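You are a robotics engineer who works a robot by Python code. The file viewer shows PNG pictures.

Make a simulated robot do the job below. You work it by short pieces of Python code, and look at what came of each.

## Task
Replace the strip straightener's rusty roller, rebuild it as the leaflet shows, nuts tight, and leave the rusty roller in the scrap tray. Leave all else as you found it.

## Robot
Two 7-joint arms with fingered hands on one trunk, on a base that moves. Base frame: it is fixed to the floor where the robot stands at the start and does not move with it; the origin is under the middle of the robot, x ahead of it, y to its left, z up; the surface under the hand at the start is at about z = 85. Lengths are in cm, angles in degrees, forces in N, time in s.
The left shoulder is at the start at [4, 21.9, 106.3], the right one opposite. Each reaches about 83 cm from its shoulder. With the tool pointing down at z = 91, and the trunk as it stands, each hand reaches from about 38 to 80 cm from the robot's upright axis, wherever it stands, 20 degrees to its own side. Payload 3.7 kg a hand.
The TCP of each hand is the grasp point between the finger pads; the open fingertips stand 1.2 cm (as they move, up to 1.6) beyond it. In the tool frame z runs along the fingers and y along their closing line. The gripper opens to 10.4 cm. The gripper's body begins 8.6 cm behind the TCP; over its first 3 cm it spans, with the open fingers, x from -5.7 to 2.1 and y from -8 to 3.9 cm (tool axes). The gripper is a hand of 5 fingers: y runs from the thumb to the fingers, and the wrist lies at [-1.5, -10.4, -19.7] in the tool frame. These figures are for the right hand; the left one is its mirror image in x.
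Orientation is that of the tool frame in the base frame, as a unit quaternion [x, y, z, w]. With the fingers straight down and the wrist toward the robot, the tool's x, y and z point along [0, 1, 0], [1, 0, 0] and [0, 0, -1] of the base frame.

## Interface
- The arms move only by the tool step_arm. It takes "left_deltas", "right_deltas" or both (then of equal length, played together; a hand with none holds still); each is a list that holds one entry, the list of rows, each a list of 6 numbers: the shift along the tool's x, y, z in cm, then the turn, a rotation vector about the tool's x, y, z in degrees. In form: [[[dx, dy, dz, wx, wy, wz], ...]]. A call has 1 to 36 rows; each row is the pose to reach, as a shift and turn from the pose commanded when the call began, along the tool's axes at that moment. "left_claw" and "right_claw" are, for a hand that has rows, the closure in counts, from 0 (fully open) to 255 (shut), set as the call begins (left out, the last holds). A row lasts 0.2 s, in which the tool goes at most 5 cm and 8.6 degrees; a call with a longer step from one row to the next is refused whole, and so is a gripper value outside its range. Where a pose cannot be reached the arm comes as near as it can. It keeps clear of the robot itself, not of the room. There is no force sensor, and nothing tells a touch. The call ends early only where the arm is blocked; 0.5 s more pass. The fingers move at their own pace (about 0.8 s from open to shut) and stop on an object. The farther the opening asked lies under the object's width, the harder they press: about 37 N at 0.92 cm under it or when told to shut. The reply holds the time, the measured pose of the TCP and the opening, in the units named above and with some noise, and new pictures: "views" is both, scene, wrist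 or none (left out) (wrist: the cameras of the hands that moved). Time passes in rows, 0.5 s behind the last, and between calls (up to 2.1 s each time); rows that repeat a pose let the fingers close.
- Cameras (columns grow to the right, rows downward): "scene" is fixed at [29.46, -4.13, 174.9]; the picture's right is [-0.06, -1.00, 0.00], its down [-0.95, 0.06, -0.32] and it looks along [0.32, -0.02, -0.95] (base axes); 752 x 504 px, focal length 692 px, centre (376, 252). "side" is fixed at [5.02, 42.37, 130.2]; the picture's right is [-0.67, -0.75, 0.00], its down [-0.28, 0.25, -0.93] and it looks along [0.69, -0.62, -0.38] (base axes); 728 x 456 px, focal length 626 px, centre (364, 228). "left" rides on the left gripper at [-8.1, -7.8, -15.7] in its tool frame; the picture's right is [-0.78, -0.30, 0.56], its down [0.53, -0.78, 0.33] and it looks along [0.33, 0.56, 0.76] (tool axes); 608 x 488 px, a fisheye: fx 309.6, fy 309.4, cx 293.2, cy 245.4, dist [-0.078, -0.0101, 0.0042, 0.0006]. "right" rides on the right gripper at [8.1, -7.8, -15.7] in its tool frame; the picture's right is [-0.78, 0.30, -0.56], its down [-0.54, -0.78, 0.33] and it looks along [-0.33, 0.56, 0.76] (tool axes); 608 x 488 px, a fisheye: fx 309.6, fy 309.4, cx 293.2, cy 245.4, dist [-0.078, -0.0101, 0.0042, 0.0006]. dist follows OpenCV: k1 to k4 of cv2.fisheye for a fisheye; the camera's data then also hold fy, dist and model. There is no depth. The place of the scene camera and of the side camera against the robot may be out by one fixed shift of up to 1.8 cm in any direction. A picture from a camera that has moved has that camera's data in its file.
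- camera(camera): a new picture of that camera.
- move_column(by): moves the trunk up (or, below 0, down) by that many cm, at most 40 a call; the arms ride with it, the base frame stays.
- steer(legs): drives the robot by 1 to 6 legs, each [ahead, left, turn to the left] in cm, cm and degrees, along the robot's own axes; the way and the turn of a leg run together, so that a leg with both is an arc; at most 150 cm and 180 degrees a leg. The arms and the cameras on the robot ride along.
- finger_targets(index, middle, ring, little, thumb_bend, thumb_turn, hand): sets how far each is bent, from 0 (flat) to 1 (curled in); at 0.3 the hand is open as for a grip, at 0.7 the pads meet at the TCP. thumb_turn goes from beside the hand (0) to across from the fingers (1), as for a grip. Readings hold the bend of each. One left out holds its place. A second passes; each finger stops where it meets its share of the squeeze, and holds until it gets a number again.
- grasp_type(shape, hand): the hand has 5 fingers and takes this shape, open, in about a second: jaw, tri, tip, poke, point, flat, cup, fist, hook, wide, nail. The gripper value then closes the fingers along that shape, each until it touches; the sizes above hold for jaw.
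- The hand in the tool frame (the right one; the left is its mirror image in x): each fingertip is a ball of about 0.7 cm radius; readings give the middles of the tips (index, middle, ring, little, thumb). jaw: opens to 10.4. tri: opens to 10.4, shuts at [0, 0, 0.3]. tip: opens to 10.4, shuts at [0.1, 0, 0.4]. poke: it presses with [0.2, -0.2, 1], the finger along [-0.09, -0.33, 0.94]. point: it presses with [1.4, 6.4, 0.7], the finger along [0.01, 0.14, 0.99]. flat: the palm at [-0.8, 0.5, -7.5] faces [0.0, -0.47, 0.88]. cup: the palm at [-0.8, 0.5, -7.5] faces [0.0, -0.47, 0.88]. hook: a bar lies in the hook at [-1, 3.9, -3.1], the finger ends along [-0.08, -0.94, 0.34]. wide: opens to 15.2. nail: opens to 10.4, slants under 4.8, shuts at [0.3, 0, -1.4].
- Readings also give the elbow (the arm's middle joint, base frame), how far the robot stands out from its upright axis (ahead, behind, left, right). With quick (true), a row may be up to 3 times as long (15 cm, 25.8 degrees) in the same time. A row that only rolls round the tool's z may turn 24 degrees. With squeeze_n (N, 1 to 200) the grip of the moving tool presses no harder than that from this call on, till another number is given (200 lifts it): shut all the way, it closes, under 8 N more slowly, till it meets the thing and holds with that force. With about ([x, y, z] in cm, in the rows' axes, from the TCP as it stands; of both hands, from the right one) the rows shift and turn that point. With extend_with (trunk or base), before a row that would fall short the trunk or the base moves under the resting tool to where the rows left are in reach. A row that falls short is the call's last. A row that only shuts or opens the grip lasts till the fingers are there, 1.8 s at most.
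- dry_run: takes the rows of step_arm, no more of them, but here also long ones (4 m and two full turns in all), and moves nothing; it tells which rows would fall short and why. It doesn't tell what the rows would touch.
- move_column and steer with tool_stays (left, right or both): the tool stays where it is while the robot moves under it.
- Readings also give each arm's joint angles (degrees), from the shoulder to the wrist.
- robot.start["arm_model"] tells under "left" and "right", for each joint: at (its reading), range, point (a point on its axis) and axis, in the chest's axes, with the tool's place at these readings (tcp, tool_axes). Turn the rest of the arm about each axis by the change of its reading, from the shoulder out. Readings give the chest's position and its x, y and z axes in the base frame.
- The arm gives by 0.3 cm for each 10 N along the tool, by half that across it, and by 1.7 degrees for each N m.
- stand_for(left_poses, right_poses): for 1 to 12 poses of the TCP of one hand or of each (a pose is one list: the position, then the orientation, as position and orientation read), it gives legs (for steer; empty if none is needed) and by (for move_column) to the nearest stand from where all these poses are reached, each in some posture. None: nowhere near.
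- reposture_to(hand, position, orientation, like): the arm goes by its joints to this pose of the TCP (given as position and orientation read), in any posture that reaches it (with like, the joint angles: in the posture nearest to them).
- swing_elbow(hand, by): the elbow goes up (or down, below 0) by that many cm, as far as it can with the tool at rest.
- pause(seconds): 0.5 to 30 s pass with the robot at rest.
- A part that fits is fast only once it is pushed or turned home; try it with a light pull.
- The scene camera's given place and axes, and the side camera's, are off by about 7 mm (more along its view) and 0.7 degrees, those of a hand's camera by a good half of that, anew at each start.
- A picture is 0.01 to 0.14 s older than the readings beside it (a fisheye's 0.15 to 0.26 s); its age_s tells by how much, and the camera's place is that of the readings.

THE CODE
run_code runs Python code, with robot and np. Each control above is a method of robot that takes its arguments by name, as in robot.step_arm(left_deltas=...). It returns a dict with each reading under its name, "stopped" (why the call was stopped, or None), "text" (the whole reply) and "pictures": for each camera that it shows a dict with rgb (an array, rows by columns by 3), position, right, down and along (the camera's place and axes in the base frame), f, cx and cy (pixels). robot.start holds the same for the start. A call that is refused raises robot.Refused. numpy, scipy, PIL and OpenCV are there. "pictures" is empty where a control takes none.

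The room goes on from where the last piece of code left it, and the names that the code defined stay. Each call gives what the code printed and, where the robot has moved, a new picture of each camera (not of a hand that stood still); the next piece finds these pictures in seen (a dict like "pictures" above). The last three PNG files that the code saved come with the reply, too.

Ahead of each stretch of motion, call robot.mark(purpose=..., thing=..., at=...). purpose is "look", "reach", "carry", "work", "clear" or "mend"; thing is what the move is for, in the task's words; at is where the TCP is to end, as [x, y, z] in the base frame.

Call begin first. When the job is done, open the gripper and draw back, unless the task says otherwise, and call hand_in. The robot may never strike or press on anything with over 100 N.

Request:
begin()

```text
The code runs in /workdir/runs/start0.
time_s: 0.0
left_position: [47.92, 18.06, 113.61]
left_orientation: [0.707, 0.707, -0.001, -0.001]
left_opening: 10.39
left_shape: jaw
left_bend: [0.3, 0.3, 0.3, 0.3, 0.3, 0.97]
left_fingertips: [[-0.62, 5.76, 0.31], [1.11, 5.92, 0.35], [2.77, 6.08, -0.09], [4.35, 5.74, -1.95], [-0.05, -5.88, 0.2]]
left_joint angles: [101.5, 35.7, -50.5, 98.1, 71.2, -115.2, 51.0]
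left_elbow: [30.1, 39.4, 113.16]
right_position: [45.38, -24.07, 102.99]
right_orientation: [0.707, 0.707, -0.001, -0.001]
right_opening: 10.35
right_shape: jaw
right_bend: [0.3, 0.3, 0.3, 0.3, 0.3, 0.97]
right_fingertips: [[0.58, 5.83, 0.36], [-1.09, 5.88, 0.52], [-2.8, 5.93, 0.06], [-4.23, 5.71, -1.92], [-0.07, -5.9, 0.17]]
right_joint angles: [-16.4, 135.3, 30.5, 117.5, 101.4, -51.7, 55.2]
right_elbow: [12.29, -43.2, 128.44]
trunk travel left (down, up): [-30.0, 17.1]
robot x, y, heading: [0.12, 0.13, -0.3]
stands out: [55.6, 39.8, 47.0, 51.4]
chest position: [0.3, -0.12, 106.08]
chest axes: [[1.0, 0.0, -0.0013], [0.0, 1.0, 0.0003], [0.0013, -0.0003, 1.0]]
at 0 s; pictures: scene, right, left, side
```

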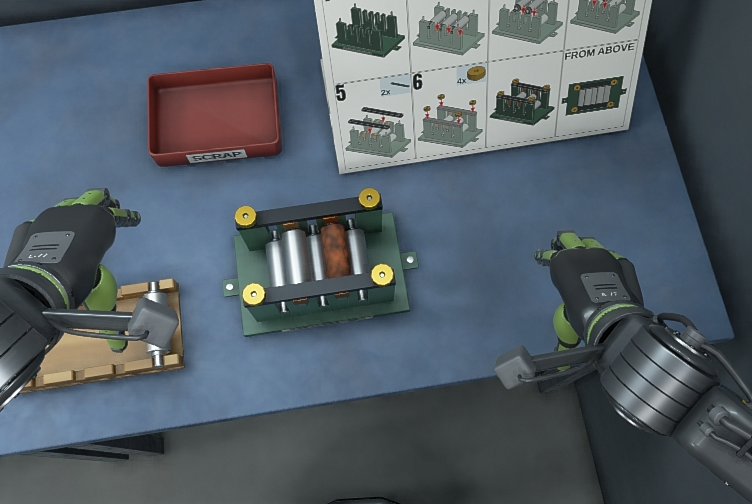

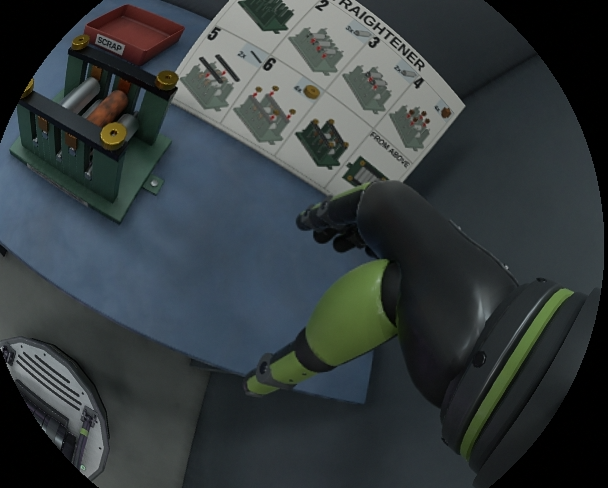

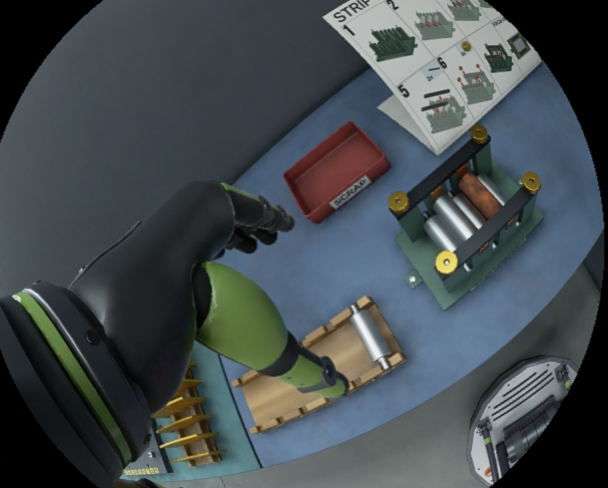

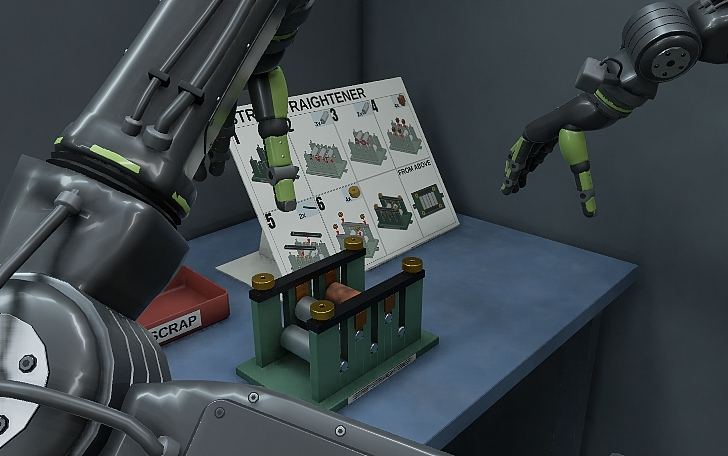

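```python
from PIL import Image
import cv2, os
print(robot.start.keys())
P=robot.start['pictures']
for k,v in P.items():
    print(k,{a:b for a,b in v.items() if a!='rgb'}, v['rgb'].shape)
def crop(img,box,s,name):
    im=Image.fromarray(np.asarray(img).astype(np.uint8)).crop(box)
    im=im.resize((int(im.width*s),int(im.height*s)),Image.LANCZOS); im.save(name)
crop(P['scene']['rgb'],(310,0,660,180),4,'a.png')
crop(P['scene']['rgb'],(210,170,430,350),6,'b.png')
crop(P['side']['rgb'],(210,60,470,420),4,'c.png')
print(robot.start['arm_model'])
```

```text
dict_keys(['stopped', 'text', 'time_s', 'left_position', 'left_orientation', 'left_opening', 'left_shape', 'left_bend', 'left_fingertips', 'left_joint angles', 'left_elbow', 'right_position', 'right_orientation', 'right_opening', 'right_shape', 'right_bend', 'right_fingertips', 'right_joint angles', 'right_elbow', 'trunk travel left (down, up)', 'robot x, y, heading', 'stands out', 'chest position', 'chest axes', 'pictures', 'arm_model'])
scene {'position': array([ 29.46,  -4.13, 174.9 ]), 'right': array([-0.0617, -0.9981,  0.    ]), 'down': array([-0.9469,  0.0585, -0.3161]), 'along': array([ 0.3155, -0.0195, -0.9487]), 'f': 692.4, 'cx': 376.0, 'cy': 252.0, 'age_s': 0.018} (504, 752, 3)
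right {'position': array([ 37.69, -15.85, 118.61]), 'right': array([ 0.2969, -0.7768,  0.5554]), 'down': array([-0.7771, -0.5346, -0.3321]), 'along': array([ 0.5549, -0.333 , -0.7624]), 'f': 309.6, 'cx': 293.2, 'cy': 245.4, 'fy': 309.4, 'dist': array([-0.078 , -0.0101,  0.0042,  0.0006]), 'model': 'fisheye', 'age_s': 0.194} (488, 608, 3)
left {'position': array([ 40.12,   9.98, 129.31]), 'right': array([-0.2943, -0.7773, -0.5561]), 'down': array([-0.7779,  0.5329, -0.3331]), 'along': array([ 0.5553,  0.3345, -0.7614]), 'f': 309.6, 'cx': 293.2, 'cy': 245.4, 'fy': 309.4, 'dist': array([-0.078 , -0.0101,  0.0042,  0.0006]), 'model': 'fisheye', 'age_s': 0.194} (488, 608, 3)
side {'position': array([  5.02,  42.37, 130.2 ]), 'right': array([-0.6661, -0.7459,  0.    ]), 'down': array([-0.2826,  0.2523, -0.9255]), 'along': array([ 0.6903, -0.6164, -0.3788]), 'f': 626.4, 'cx': 364.0, 'cy': 228.0, 'age_s': 0.02} (456, 728, 3)
{'left': {'at': [101.53, 35.7, -50.51, 98.08, 71.18, -115.2, 51.01], 'range': [[-66.0, 170.0], [-23.0, 147.0], [-147.0, 147.0], [2.0, 144.0], [-164.0, 164.0], [-115.0, 115.0], [-172.0, 172.0]], 'point': [[3.86, 15.09, 0.06], [3.86, 21.95, 0.06], [11.43, 27.5, 1.61], [29.72, 39.21, 6.66], [33.24, 33.61, 13.59], [37.19, 19.62, 27.2], [40.5, 19.62, 22.81]], 'axis': [[0.0, -1.0, 0.0003], [-0.2011, 0.0003, 0.9796], [-0.7954, -0.5837, -0.1631], [0.5188, -0.5166, -0.6812], [-0.1983, 0.7023, -0.6837], [-0.6198, -0.6303, -0.4676], [-0.6026, 0.0005, 0.7981]], 'slides': [False, False, False, False, False, False, False], 'tcp': [47.65, 18.11, 7.49], 'tool_axes': [[-0.0009, 1.0, -0.0012], [1.0, 0.0009, 0.0009], [0.0009, -0.0012, -1.0]]}, 'right': {'at': [-16.37, 135.27, 30.51, 117.48, 101.44, -51.68, 55.22], 'range': [[-66.0, 170.0], [-23.0, 147.0], [-147.0, 147.0], [2.0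, 144.0], [-164.0, 164.0], [-115.0, 115.0], [-172.0, 172.0]], 'point': [[3.86, -15.03, 0.07], [3.86, -21.88, 0.07], [5.76, -28.58, 6.56], [12.04, -43.48, 21.91], [20.09, -38.35, 21.1], [34.64, -25.52, 16.63], [37.95, -25.52, 12.24]], 'axis': [[0.0, -1.0, 0.0003], [-0.9598, 0.0001, 0.2805], [0.1993, -0.7036, 0.6821], [-0.3172, 0.6123, 0.7242], [0.7306, 0.6446, -0.225], [0.6555, -0.5701, 0.4953], [0.6029, 0.0001, -0.7978]], 'slides': [False, False, False, False, False, False, False], 'tcp': [45.11, -24.02, -3.09], 'tool_axes': [[-0.0004, 1.0, -0.0001], [1.0, 0.0004, 0.0014], [0.0014, -0.0001, -1.0]]}}
at 0 s; pictures: a.png, b.png, c.png
```

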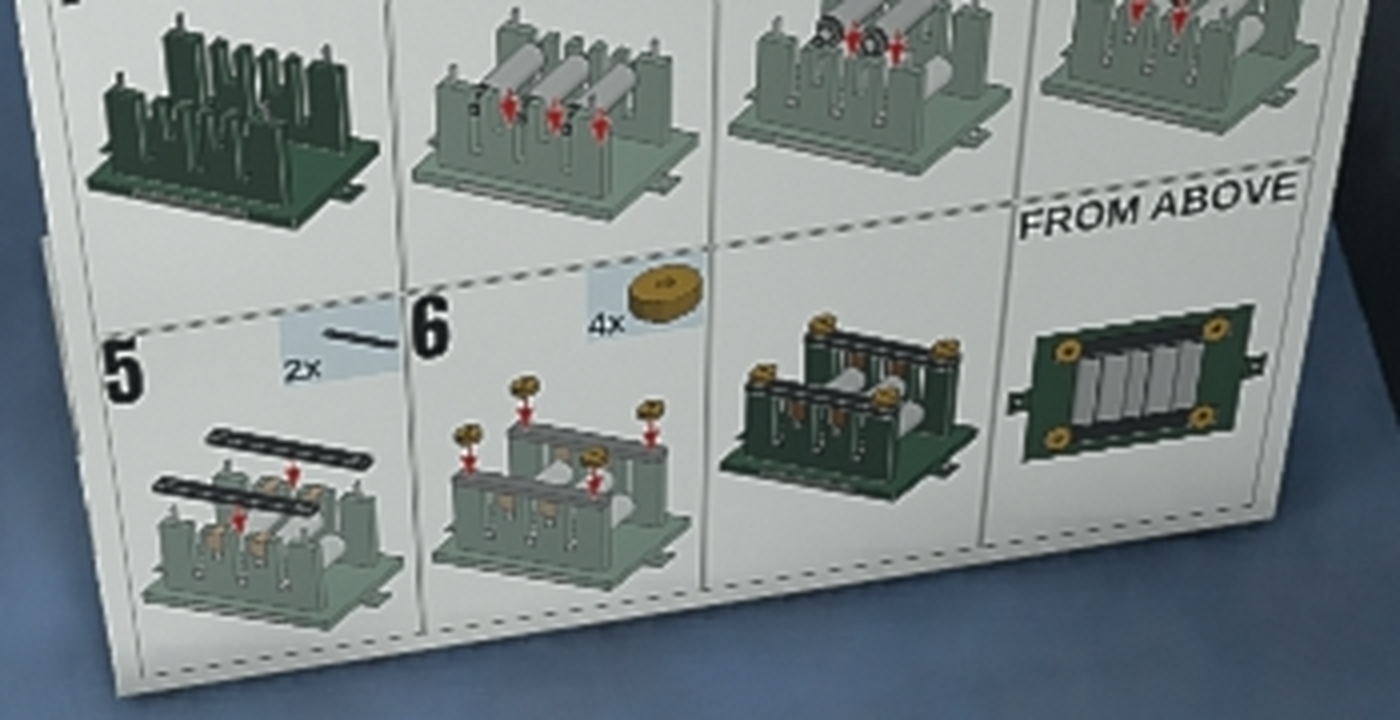

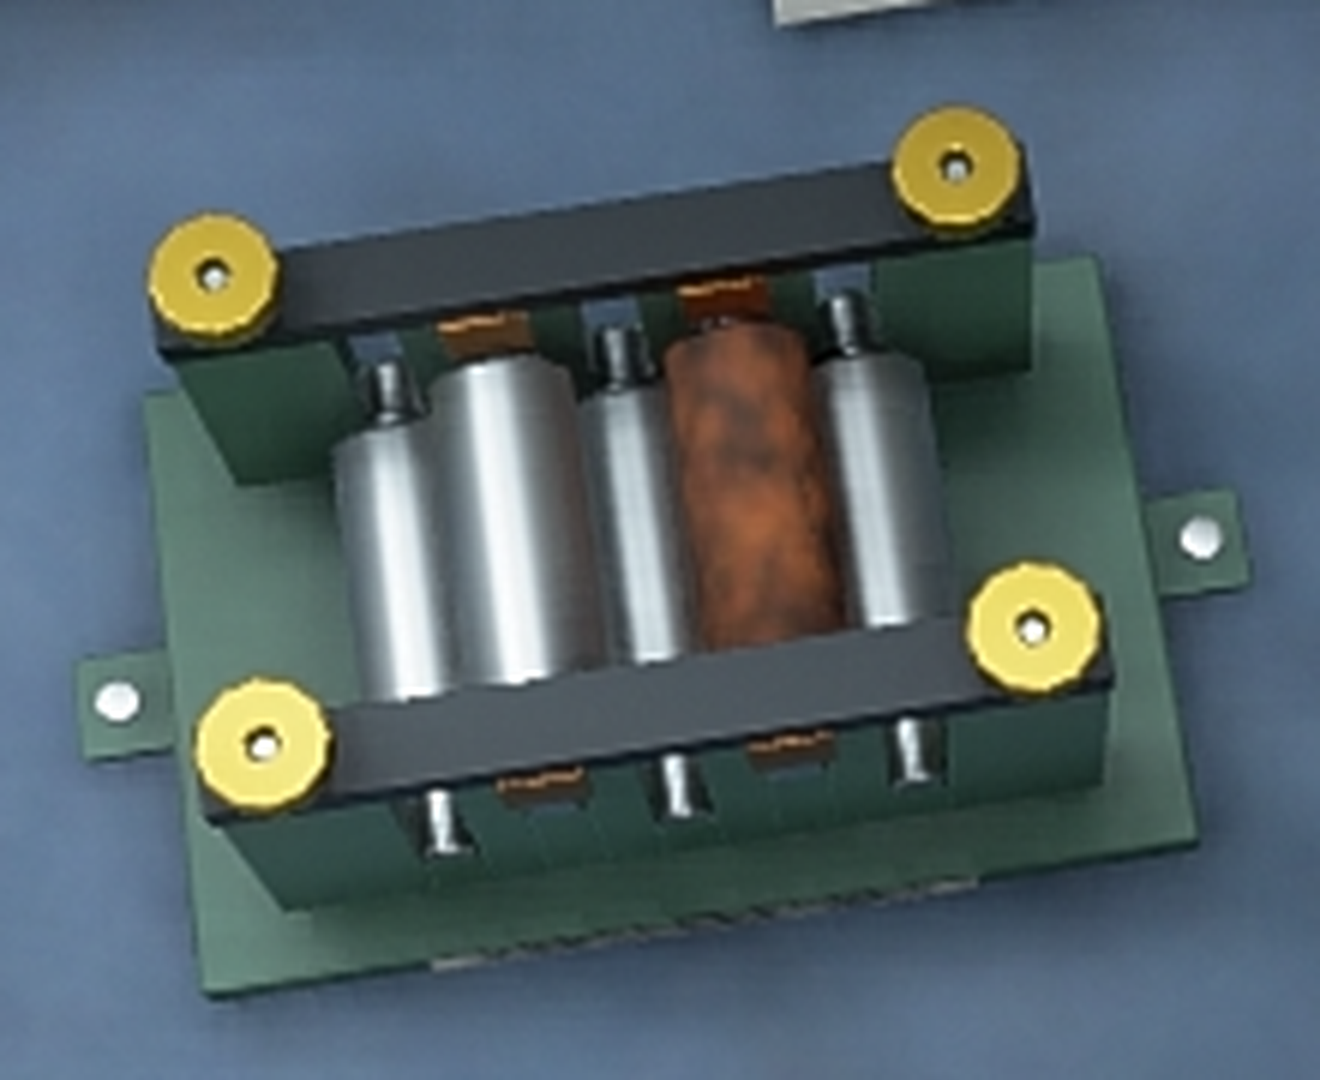

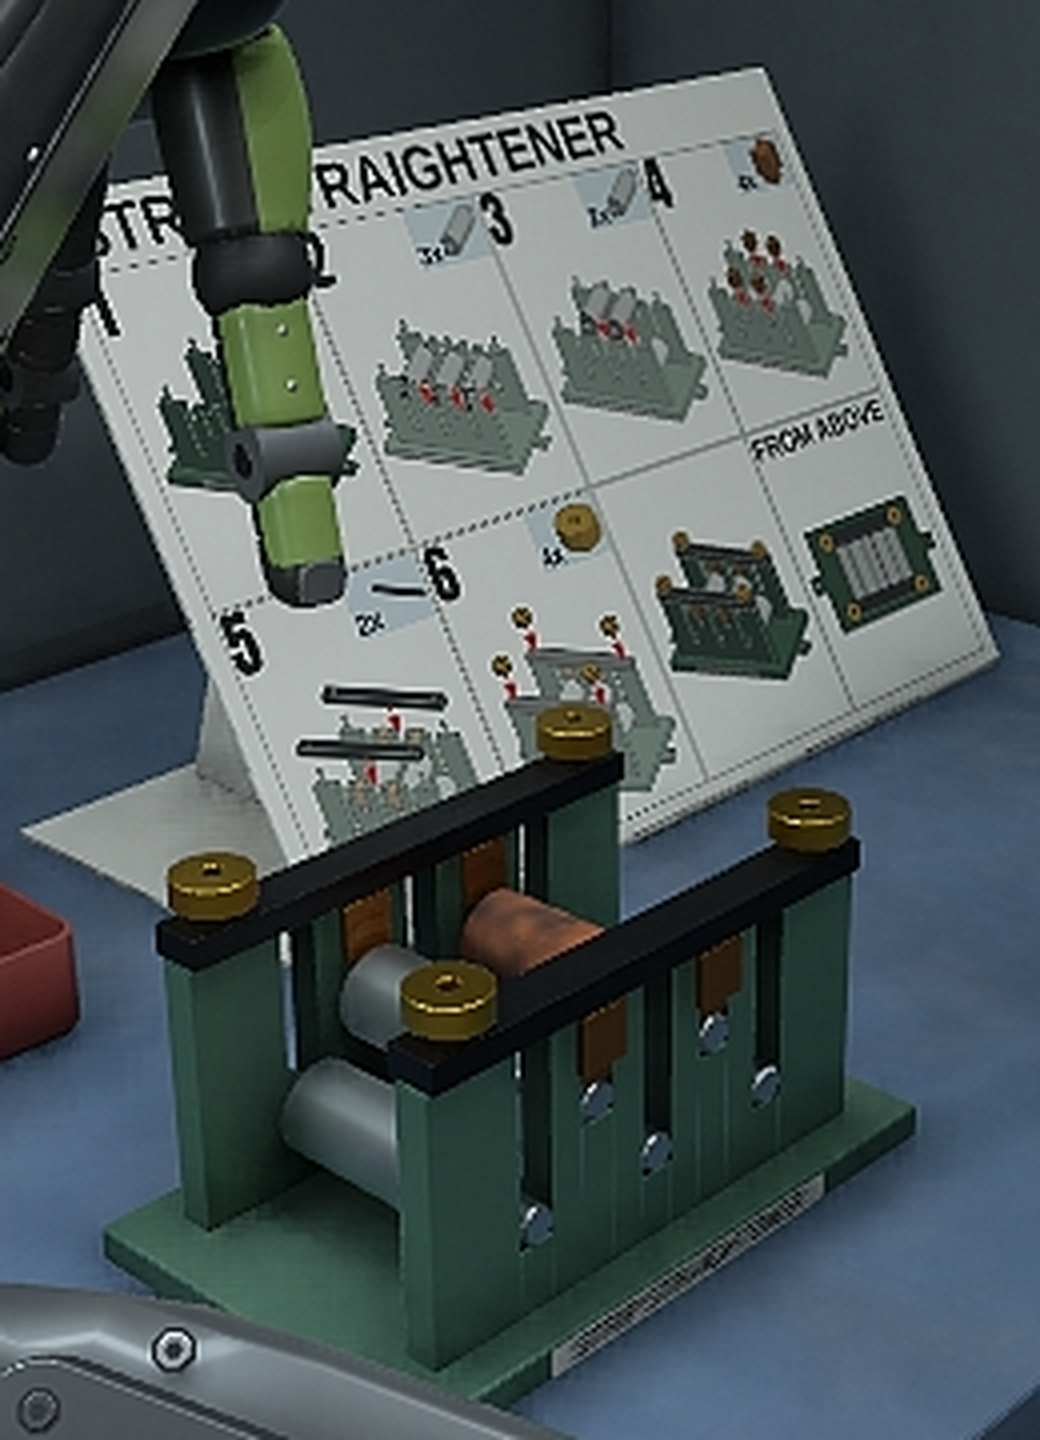

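```python
def avg(cam,n=8):
    acc=None
    for i in range(n):
        r=robot.camera(camera=cam); p=r['pictures'][cam]
        a=p['rgb'].astype(float); acc=a if acc is None else acc+a
    q=dict(p); q['rgb']=acc/n
    return q
A0={c:avg(c) for c in ['scene','side','left','right']}
print(robot.camera(camera='scene')['text'])
def crop(img,box,s,name,gam=1.0):
    a=np.clip(np.asarray(img,float),0,255)
    a=255*(a/255)**gam
    im=Image.fromarray(a.astype(np.uint8)).crop(box)
    im=im.resize((int(im.width*s),int(im.height*s)),Image.BICUBIC); im.save(name)
crop(A0['right']['rgb'],(0,0,480,240),3,'a.png',0.75)
crop(A0['left']['rgb'],(380,110,560,320),6,'b.png',0.75)
crop(A0['side']['rgb'],(230,225,445,420),6,'c.png',0.7)
```

```text
taken
at 0 s; pictures: a.png, b.png, c.png
```

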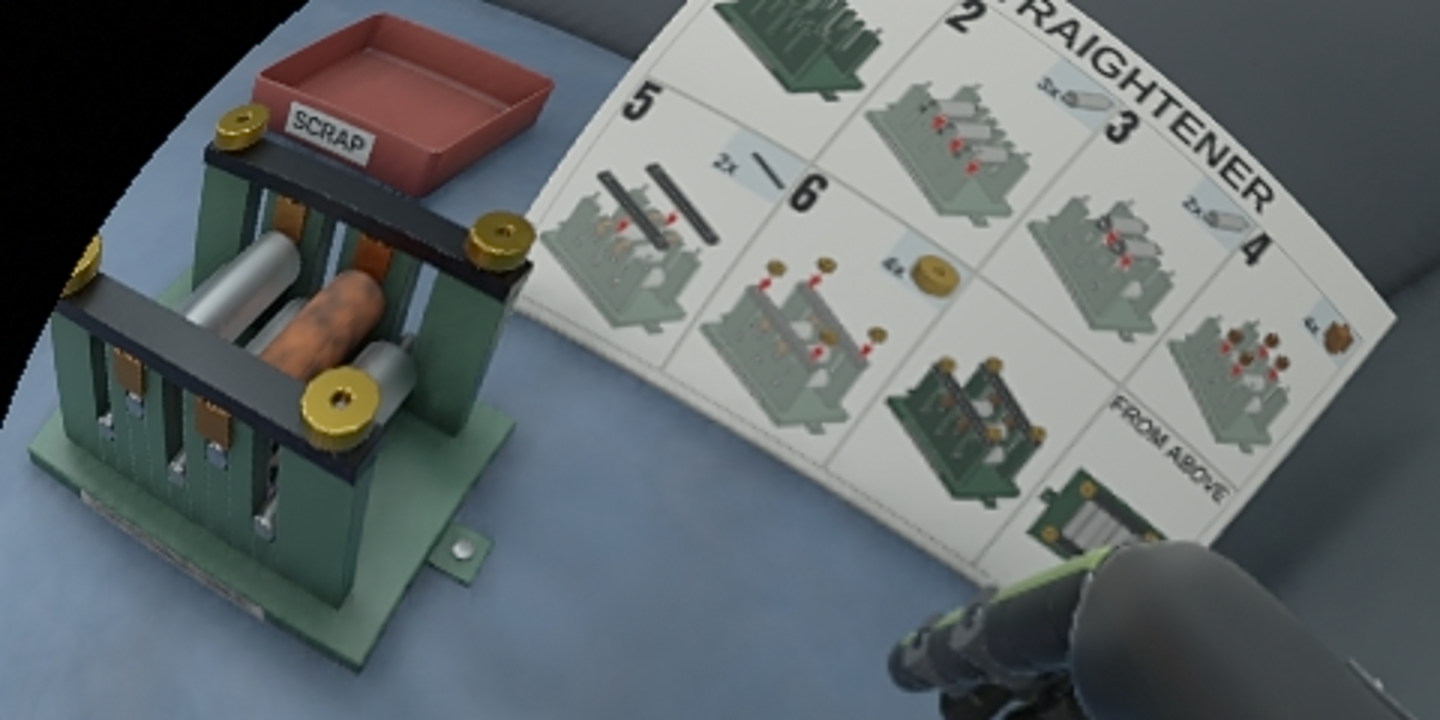

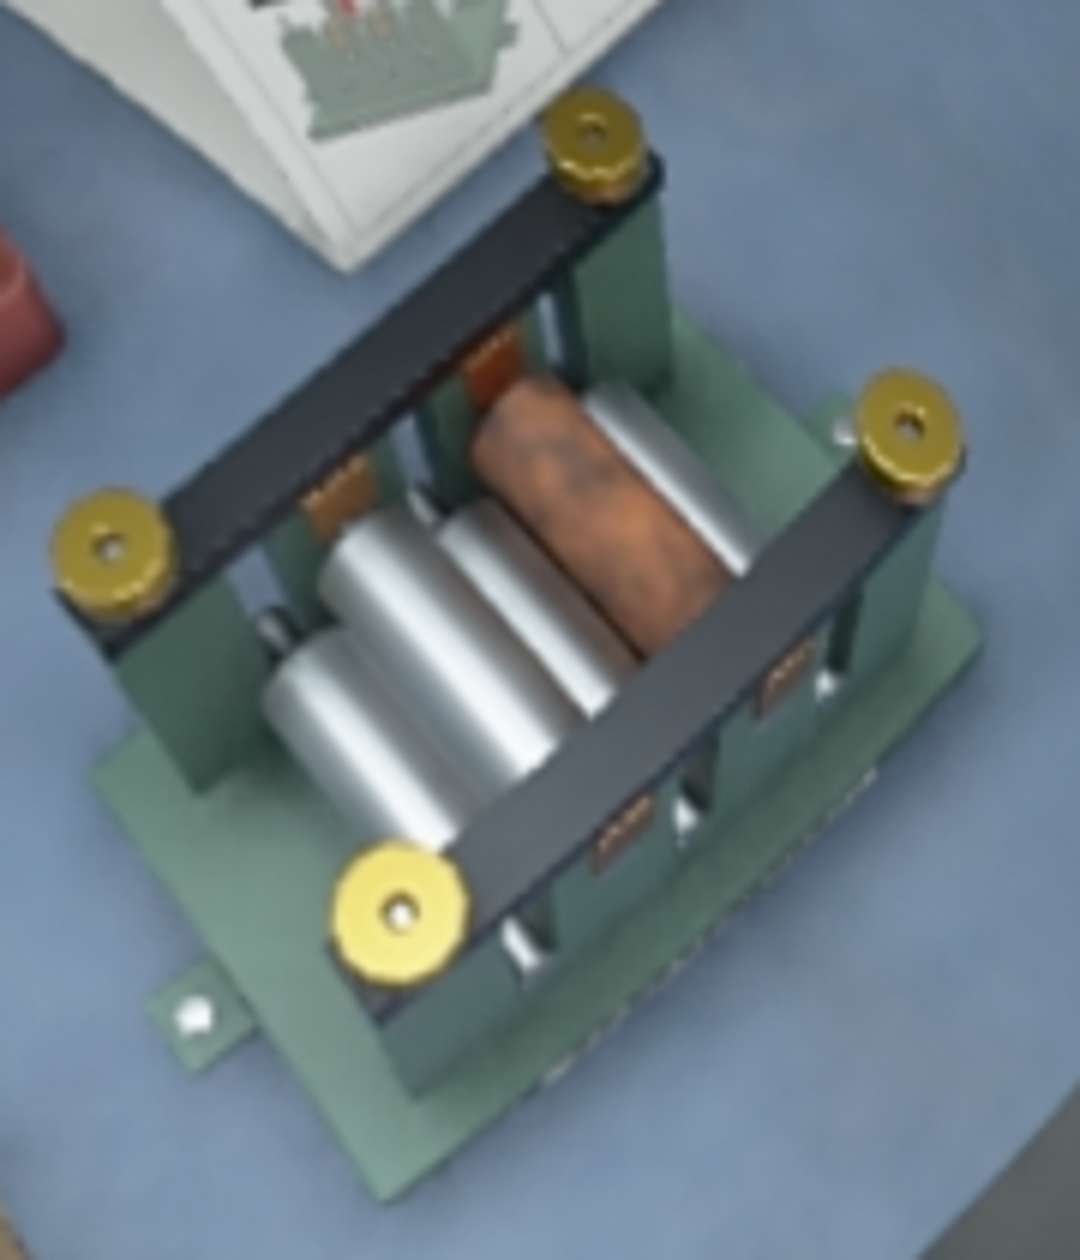

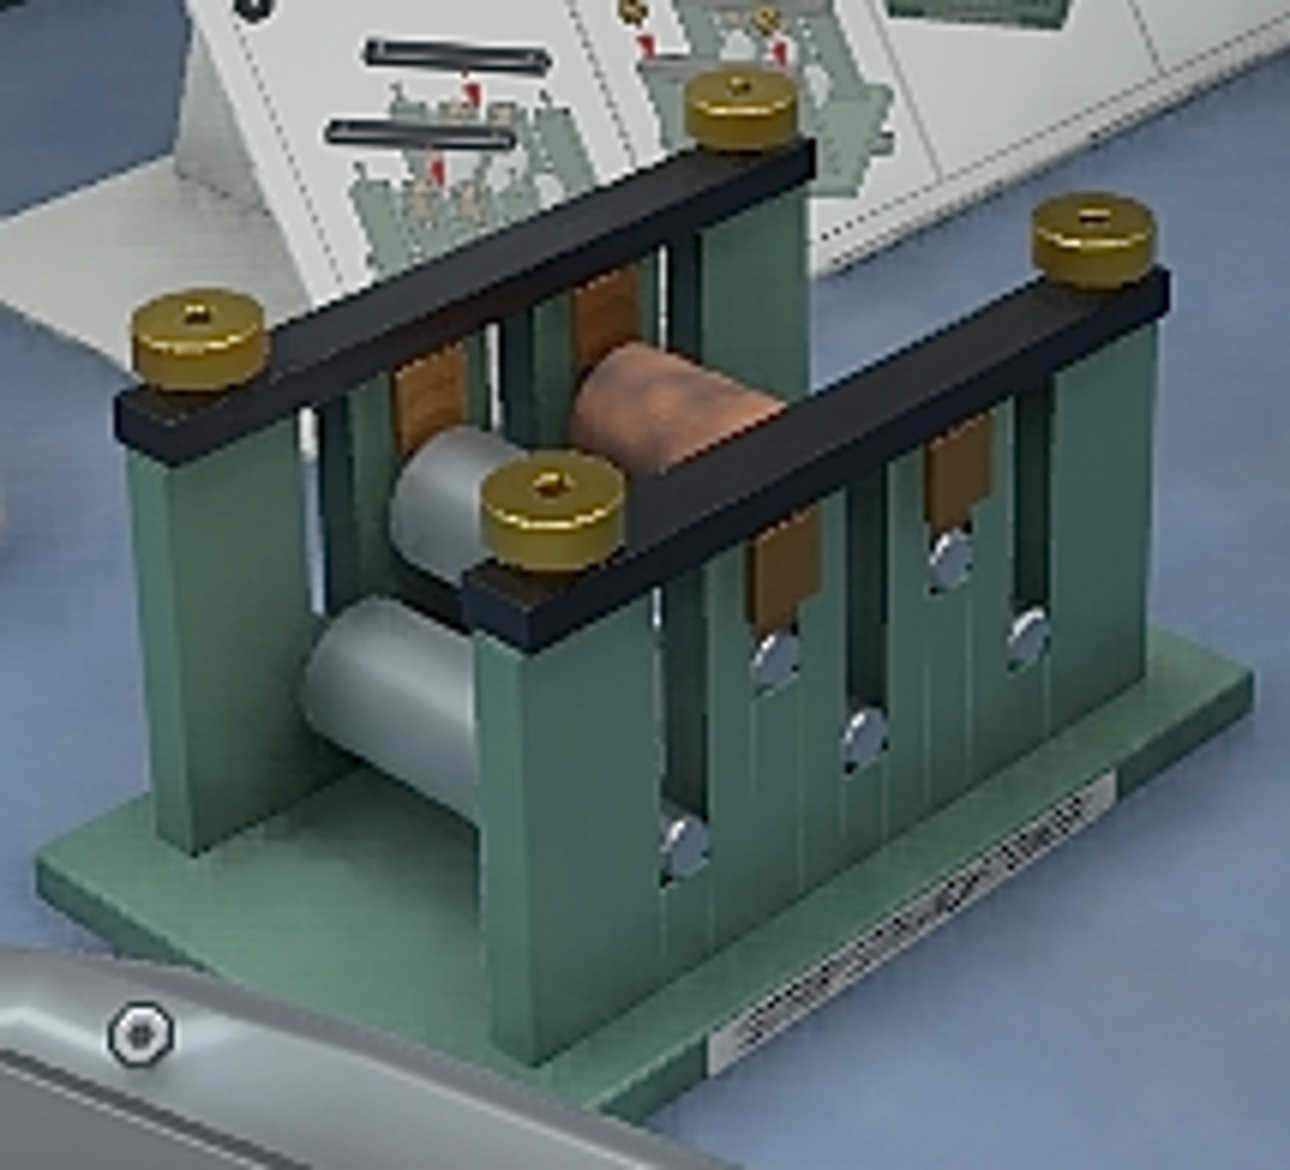

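```python
crop(A0['side']['rgb'],(290,75,440,185),9,'a.png',0.9)
crop(A0['right']['rgb'],(330,50,470,160),9,'b.png',0.8)
crop(A0['left']['rgb'],(220,280,430,450),6,'c.png',0.8)
```

```text
at 0 s; pictures: a.png, b.png, c.png
```

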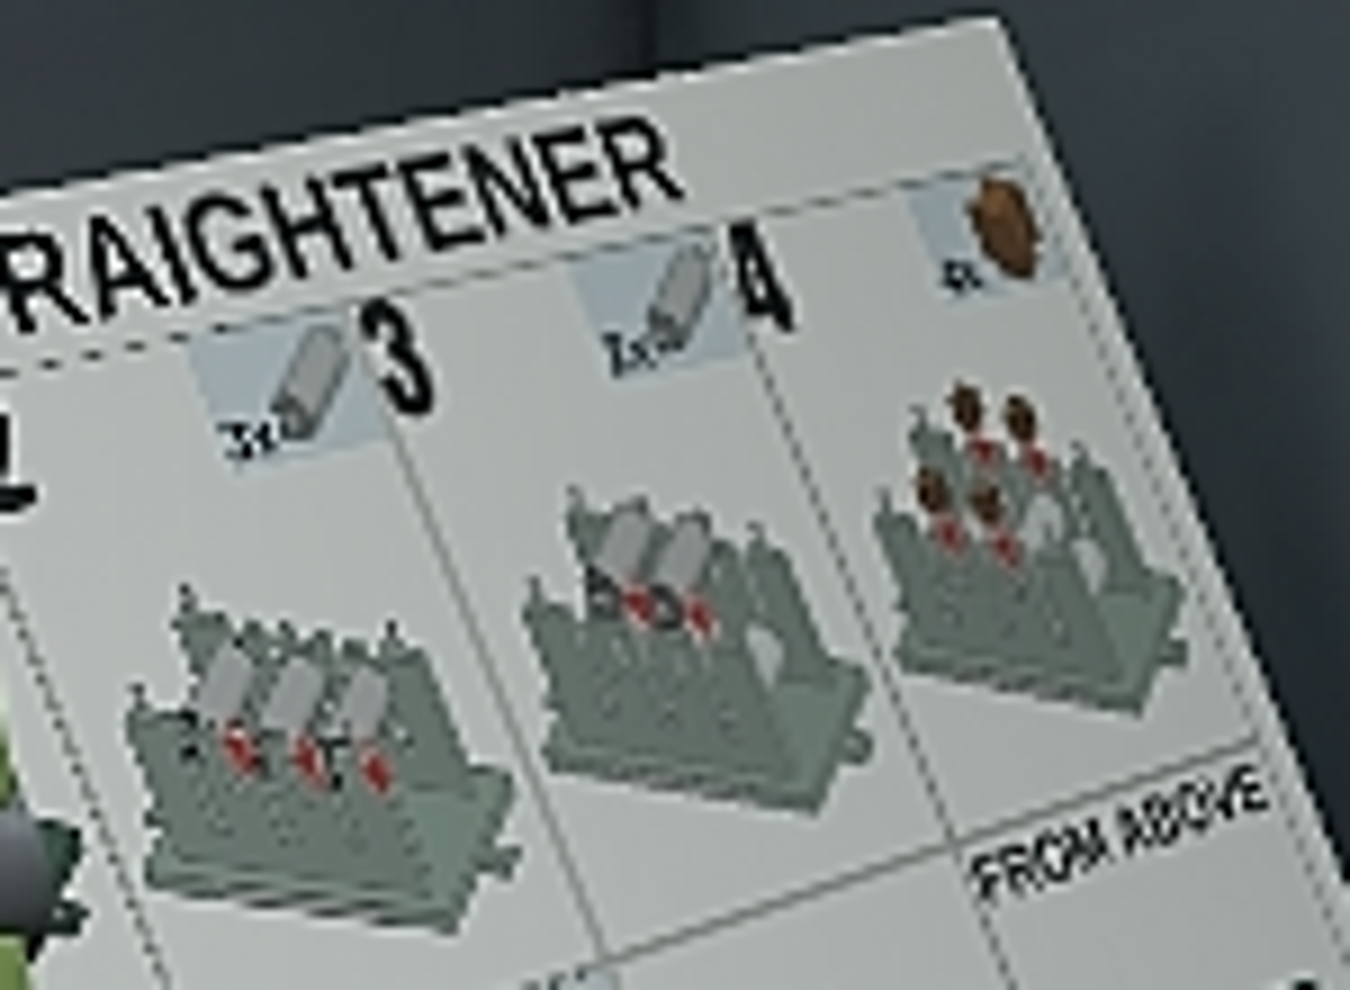

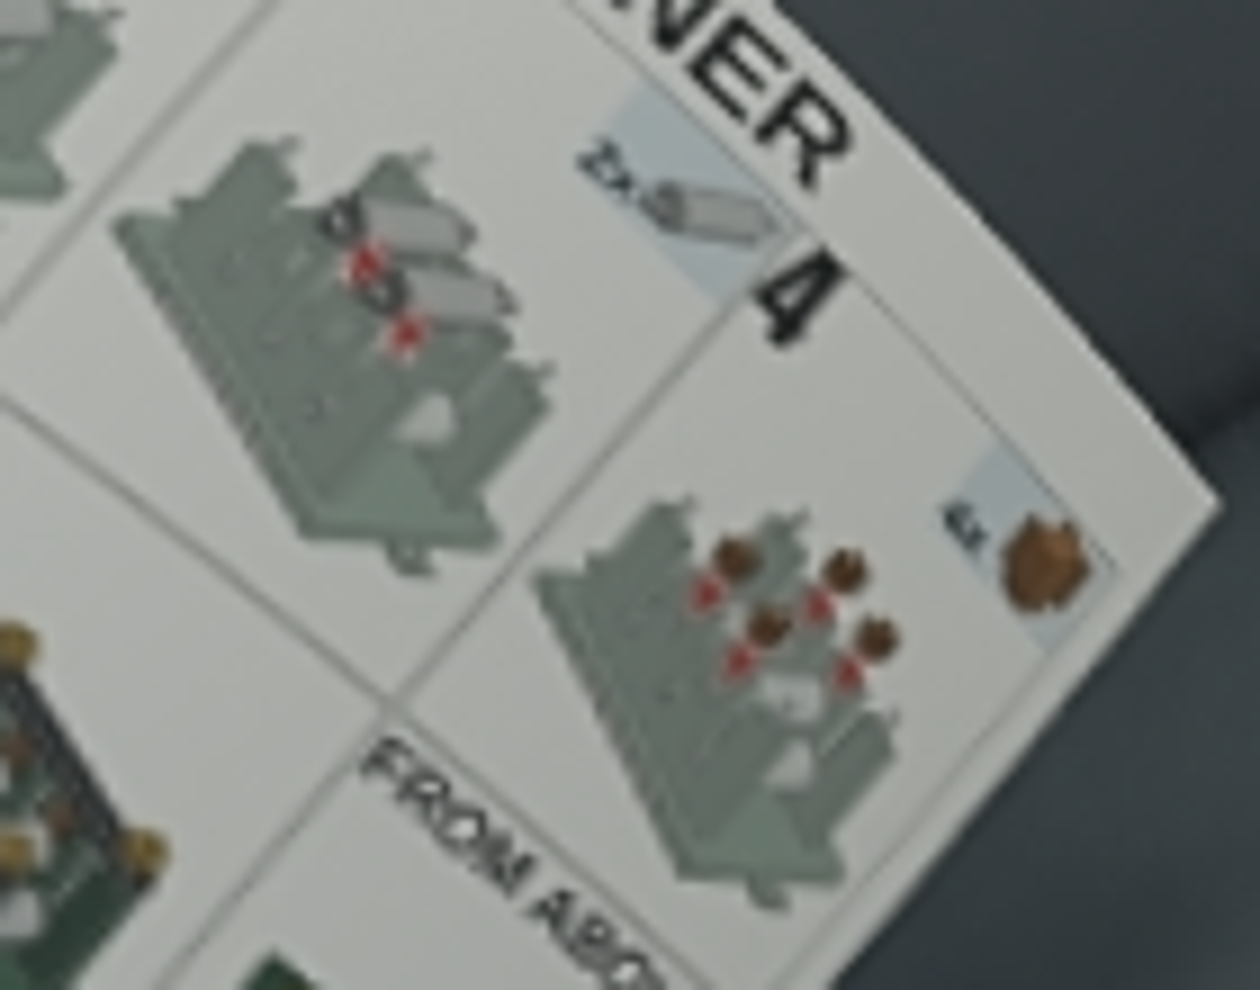

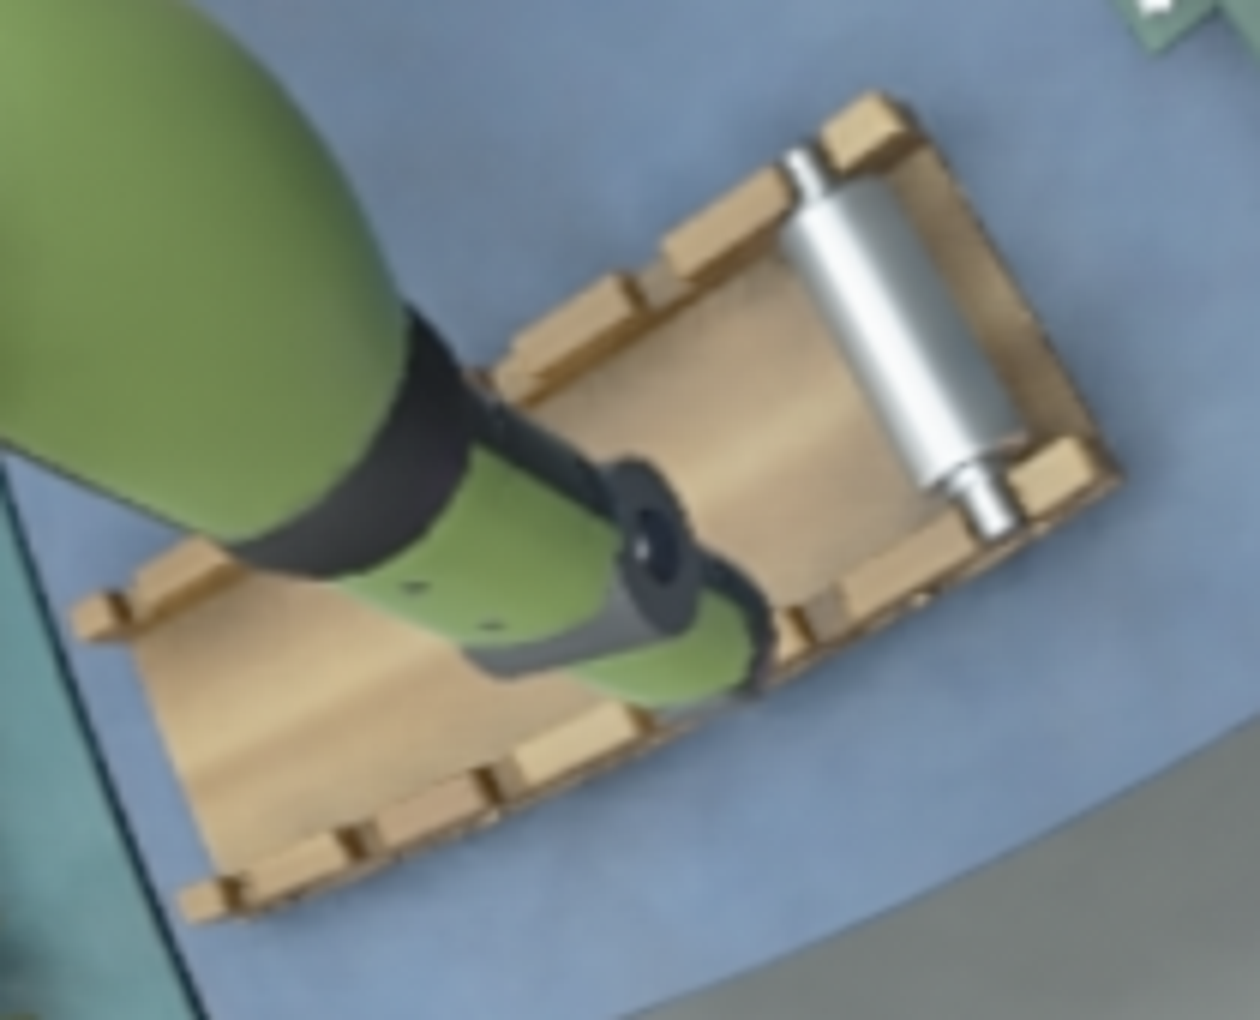

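```python
crop(A0['scene']['rgb'],(0,260,220,410),6,'a.png',0.9)
crop(A0['scene']['rgb'],(400,0,660,130),6,'b.png',0.9)
crop(A0['left']['rgb'],(320,0,550,160),6,'c.png',0.9)
```

```text
at 0 s; pictures: a.png, b.png, c.png
```

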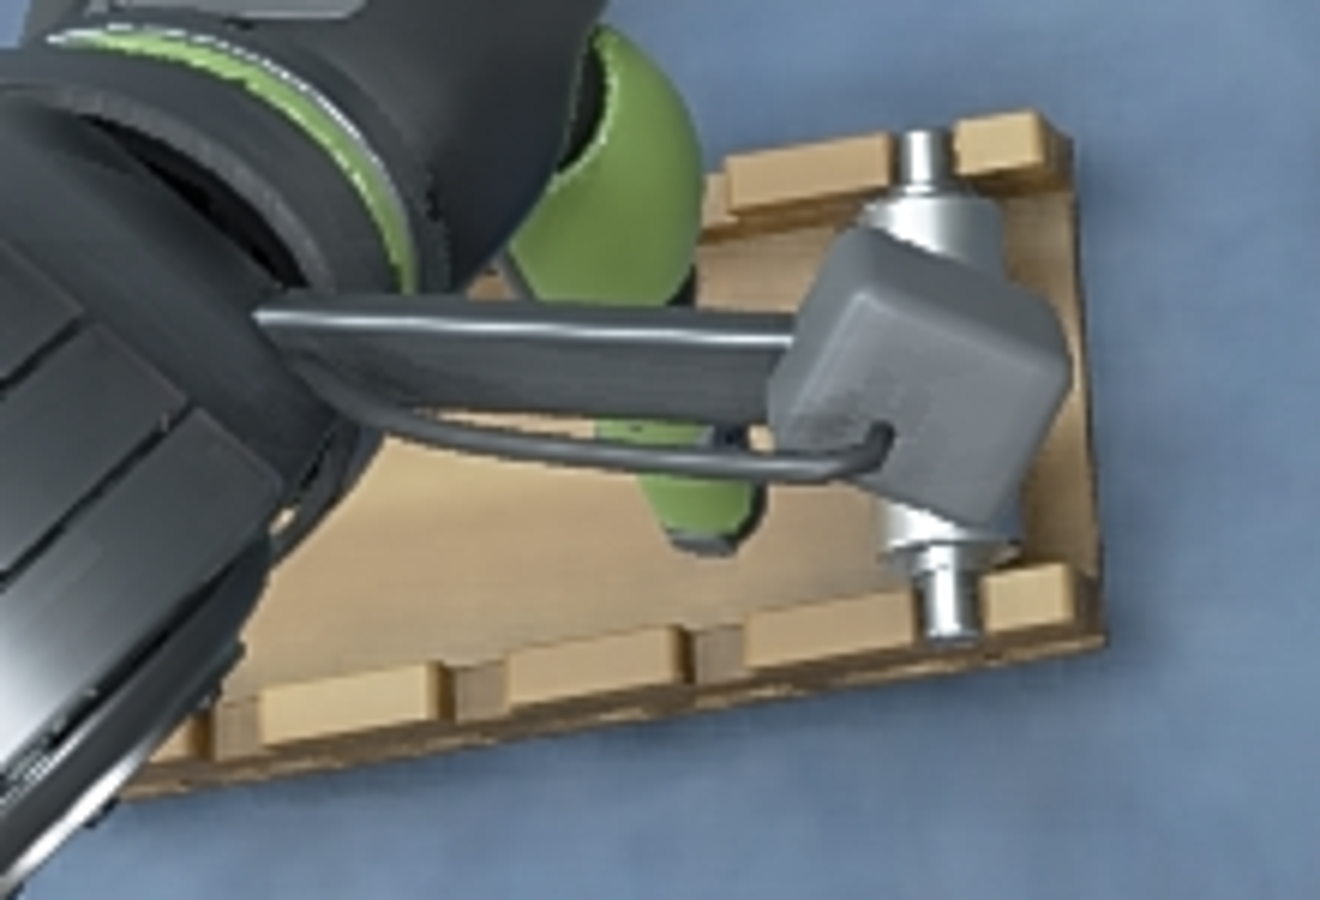

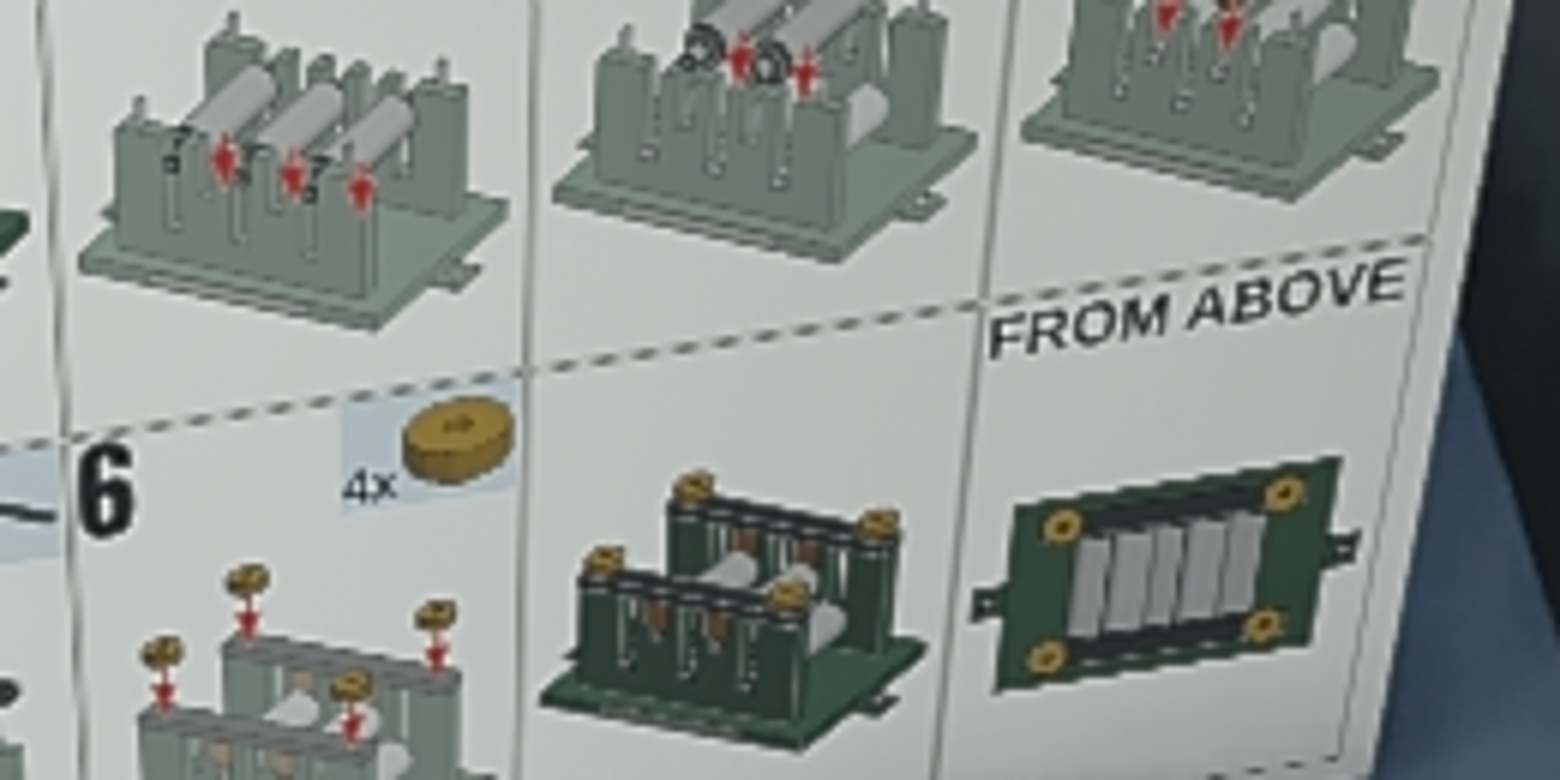

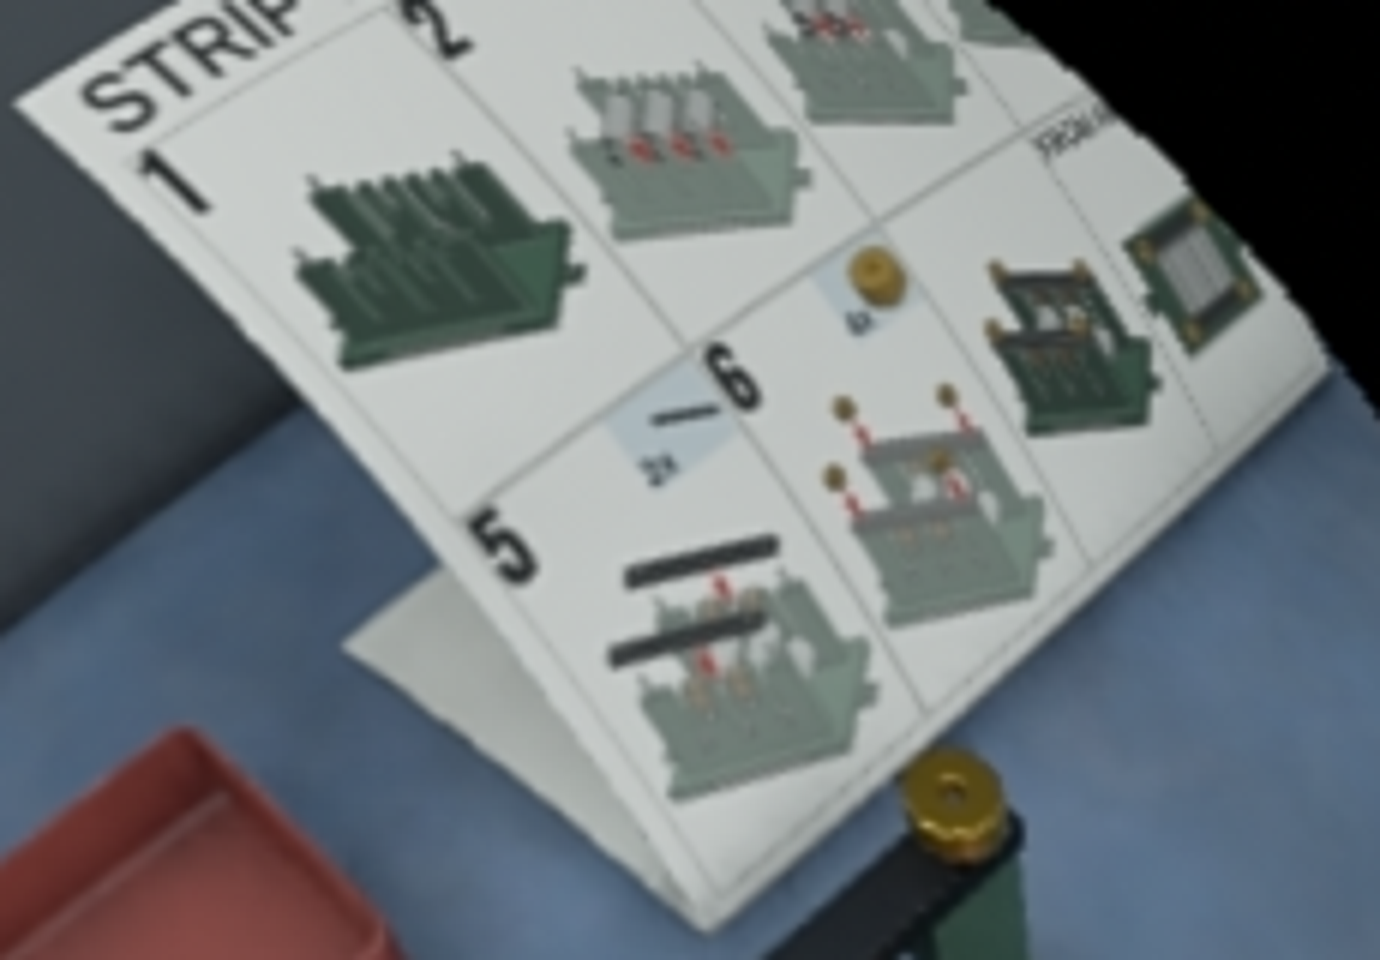

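```python
from scipy.spatial.transform import Rotation as Rot
from scipy.optimize import least_squares
def camR(c):
    M=np.array([c['right'],c['down'],c['along']],float).T
    U,_,Vt=np.linalg.svd(M); return U@Vt
def proj_c(c,Xc):
    Xc=np.atleast_2d(Xc)
    if c.get('model')=='fisheye':
        r=np.hypot(Xc[:,0],Xc[:,1])+1e-12; th=np.arctan2(r,Xc[:,2]); k=c['dist']
        td=th*(1+k[0]*th**2+k[1]*th**4+k[2]*th**6+k[3]*th**8)
        return np.c_[c['cx']+c['f']*td*Xc[:,0]/r, c['cy']+c['fy']*td*Xc[:,1]/r]
    return np.c_[c['cx']+c['f']*Xc[:,0]/Xc[:,2], c['cy']+c['f']*Xc[:,1]/Xc[:,2]]
def proj(c,X):
    return proj_c(c,(np.atleast_2d(X)-c['position'])@camR(c))
def ray(c,uv):
    u,v=uv
    if c.get('model')=='fisheye':
        a=(u-c['cx'])/c['f']; b=(v-c['cy'])/c['fy']; td=np.hypot(a,b); k=c['dist']; th=td
        for i in range(30): th=td/(1+k[0]*th**2+k[1]*th**4+k[2]*th**6+k[3]*th**8)
        d=np.array([np.sin(th)*a/td,np.sin(th)*b/td,np.cos(th)])
    else:
        d=np.array([(u-c['cx'])/c['f'],(v-c['cy'])/c['f'],1]); d/=np.linalg.norm(d)
    return camR(c)@d
def tri(obs):
    A=np.zeros((3,3));b=np.zeros(3)
    for c,uv in obs:
        d=ray(c,uv);M=np.eye(3)-np.outer(d,d);A+=M;b+=M@c['position']
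    X=np.linalg.solve(A,b)
    return X,[np.round(proj(c,X)[0]-uv,1) for c,uv in obs]
def onz(c,uv,z):
    d=ray(c,uv);return c['position']+d*(z-c['position'][2])/d[2]
sc=lambda x,y:(210+x/6,170+y/6)
sd=lambda x,y:(230+x/6,225+y/6)
lf=lambda x,y:(380+x/6,110+y/6)
rt=lambda x,y:(x/3,y/3)
O={'FL':dict(scene=sc(213,275),side=sd(198,317),left=lf(111,548),right=rt(242,122)),
'FR':dict(scene=sc(956,166),side=sd(741,88),left=lf(594,133),right=rt(503,233)),
'NL':dict(scene=sc(263,744),side=sd(552,484),left=lf(400,912)),
'NR':dict(scene=sc(1033,628),side=sd(1094,217),left=lf(909,425),right=rt(341,399)),
'scrR':dict(scene=sc(1201,537),left=lf(846,432),right=rt(462,549)),
'scrL':dict(scene=sc(117,702),left=lf(195,1014)),
'bNR':dict(scene=sc(1196,836),side=sd(1253,672),left=lf(983,632),right=rt(360,655)),
'bFL':dict(scene=sc(143,395),side=sd(35,858),left=lf(90,770)),
}
for k,o in O.items():
    X,e=tri([(A0[c],uv) for c,uv in o.items()]);print(k,X.round(2),e)
    if 'left' in o and 'right' in o: print('   hands only',tri([(A0[c],o[c]) for c in ['left','right']])[0].round(2))
```

```text
FL [59.71  9.13 98.29] [array([2.9, 5.3]), array([-2.6,  0.9]), array([-1.6, -1.6]), array([ 1.8, -2.1])]
   hands only [59.45  9.09 98.14]
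FR [61.05 -5.43 98.47] [array([1.2, 5.4]), array([-2.5, -0.1]), array([-1.1, -1. ]), array([ 3. , -1.1])]
   hands only [60.69 -5.36 98.54]
NL [50.13  8.21 98.62] [array([2.5, 4.3]), array([-2.6, -0.9]), array([-1.8, -2. ])]
NR [51.51 -6.37 98.55] [array([1.5, 4.5]), array([-2.8, -0.6]), array([-0.7, -1.2]), array([ 1.4, -0.7])]
   hands only [51.35 -6.33 98.57]
scrR [ 56.66 -10.29  87.5 ] [array([-0.4,  3.9]), array([-1.3, -1.2]), array([ 2.2, -0.9])]
   hands only [ 56.23 -10.2   87.8 ]
scrL [54.07 13.09 88.76] [array([1.2, 3.3]), array([-2.3, -2.2])]
bNR [49.92 -9.76 87.78] [array([0.5, 3.5]), array([-3.8, -2.9]), array([-1. , -0.1]), array([1. , 3.3])]
   hands only [49.73 -9.58 88.55]
bFL [61.54 12.57 87.13] [array([3.4, 3.9]), array([-2.9, -0.9]), array([-1.9, -1. ])]
at 0 s; pictures: none, as the robot has not moved
```

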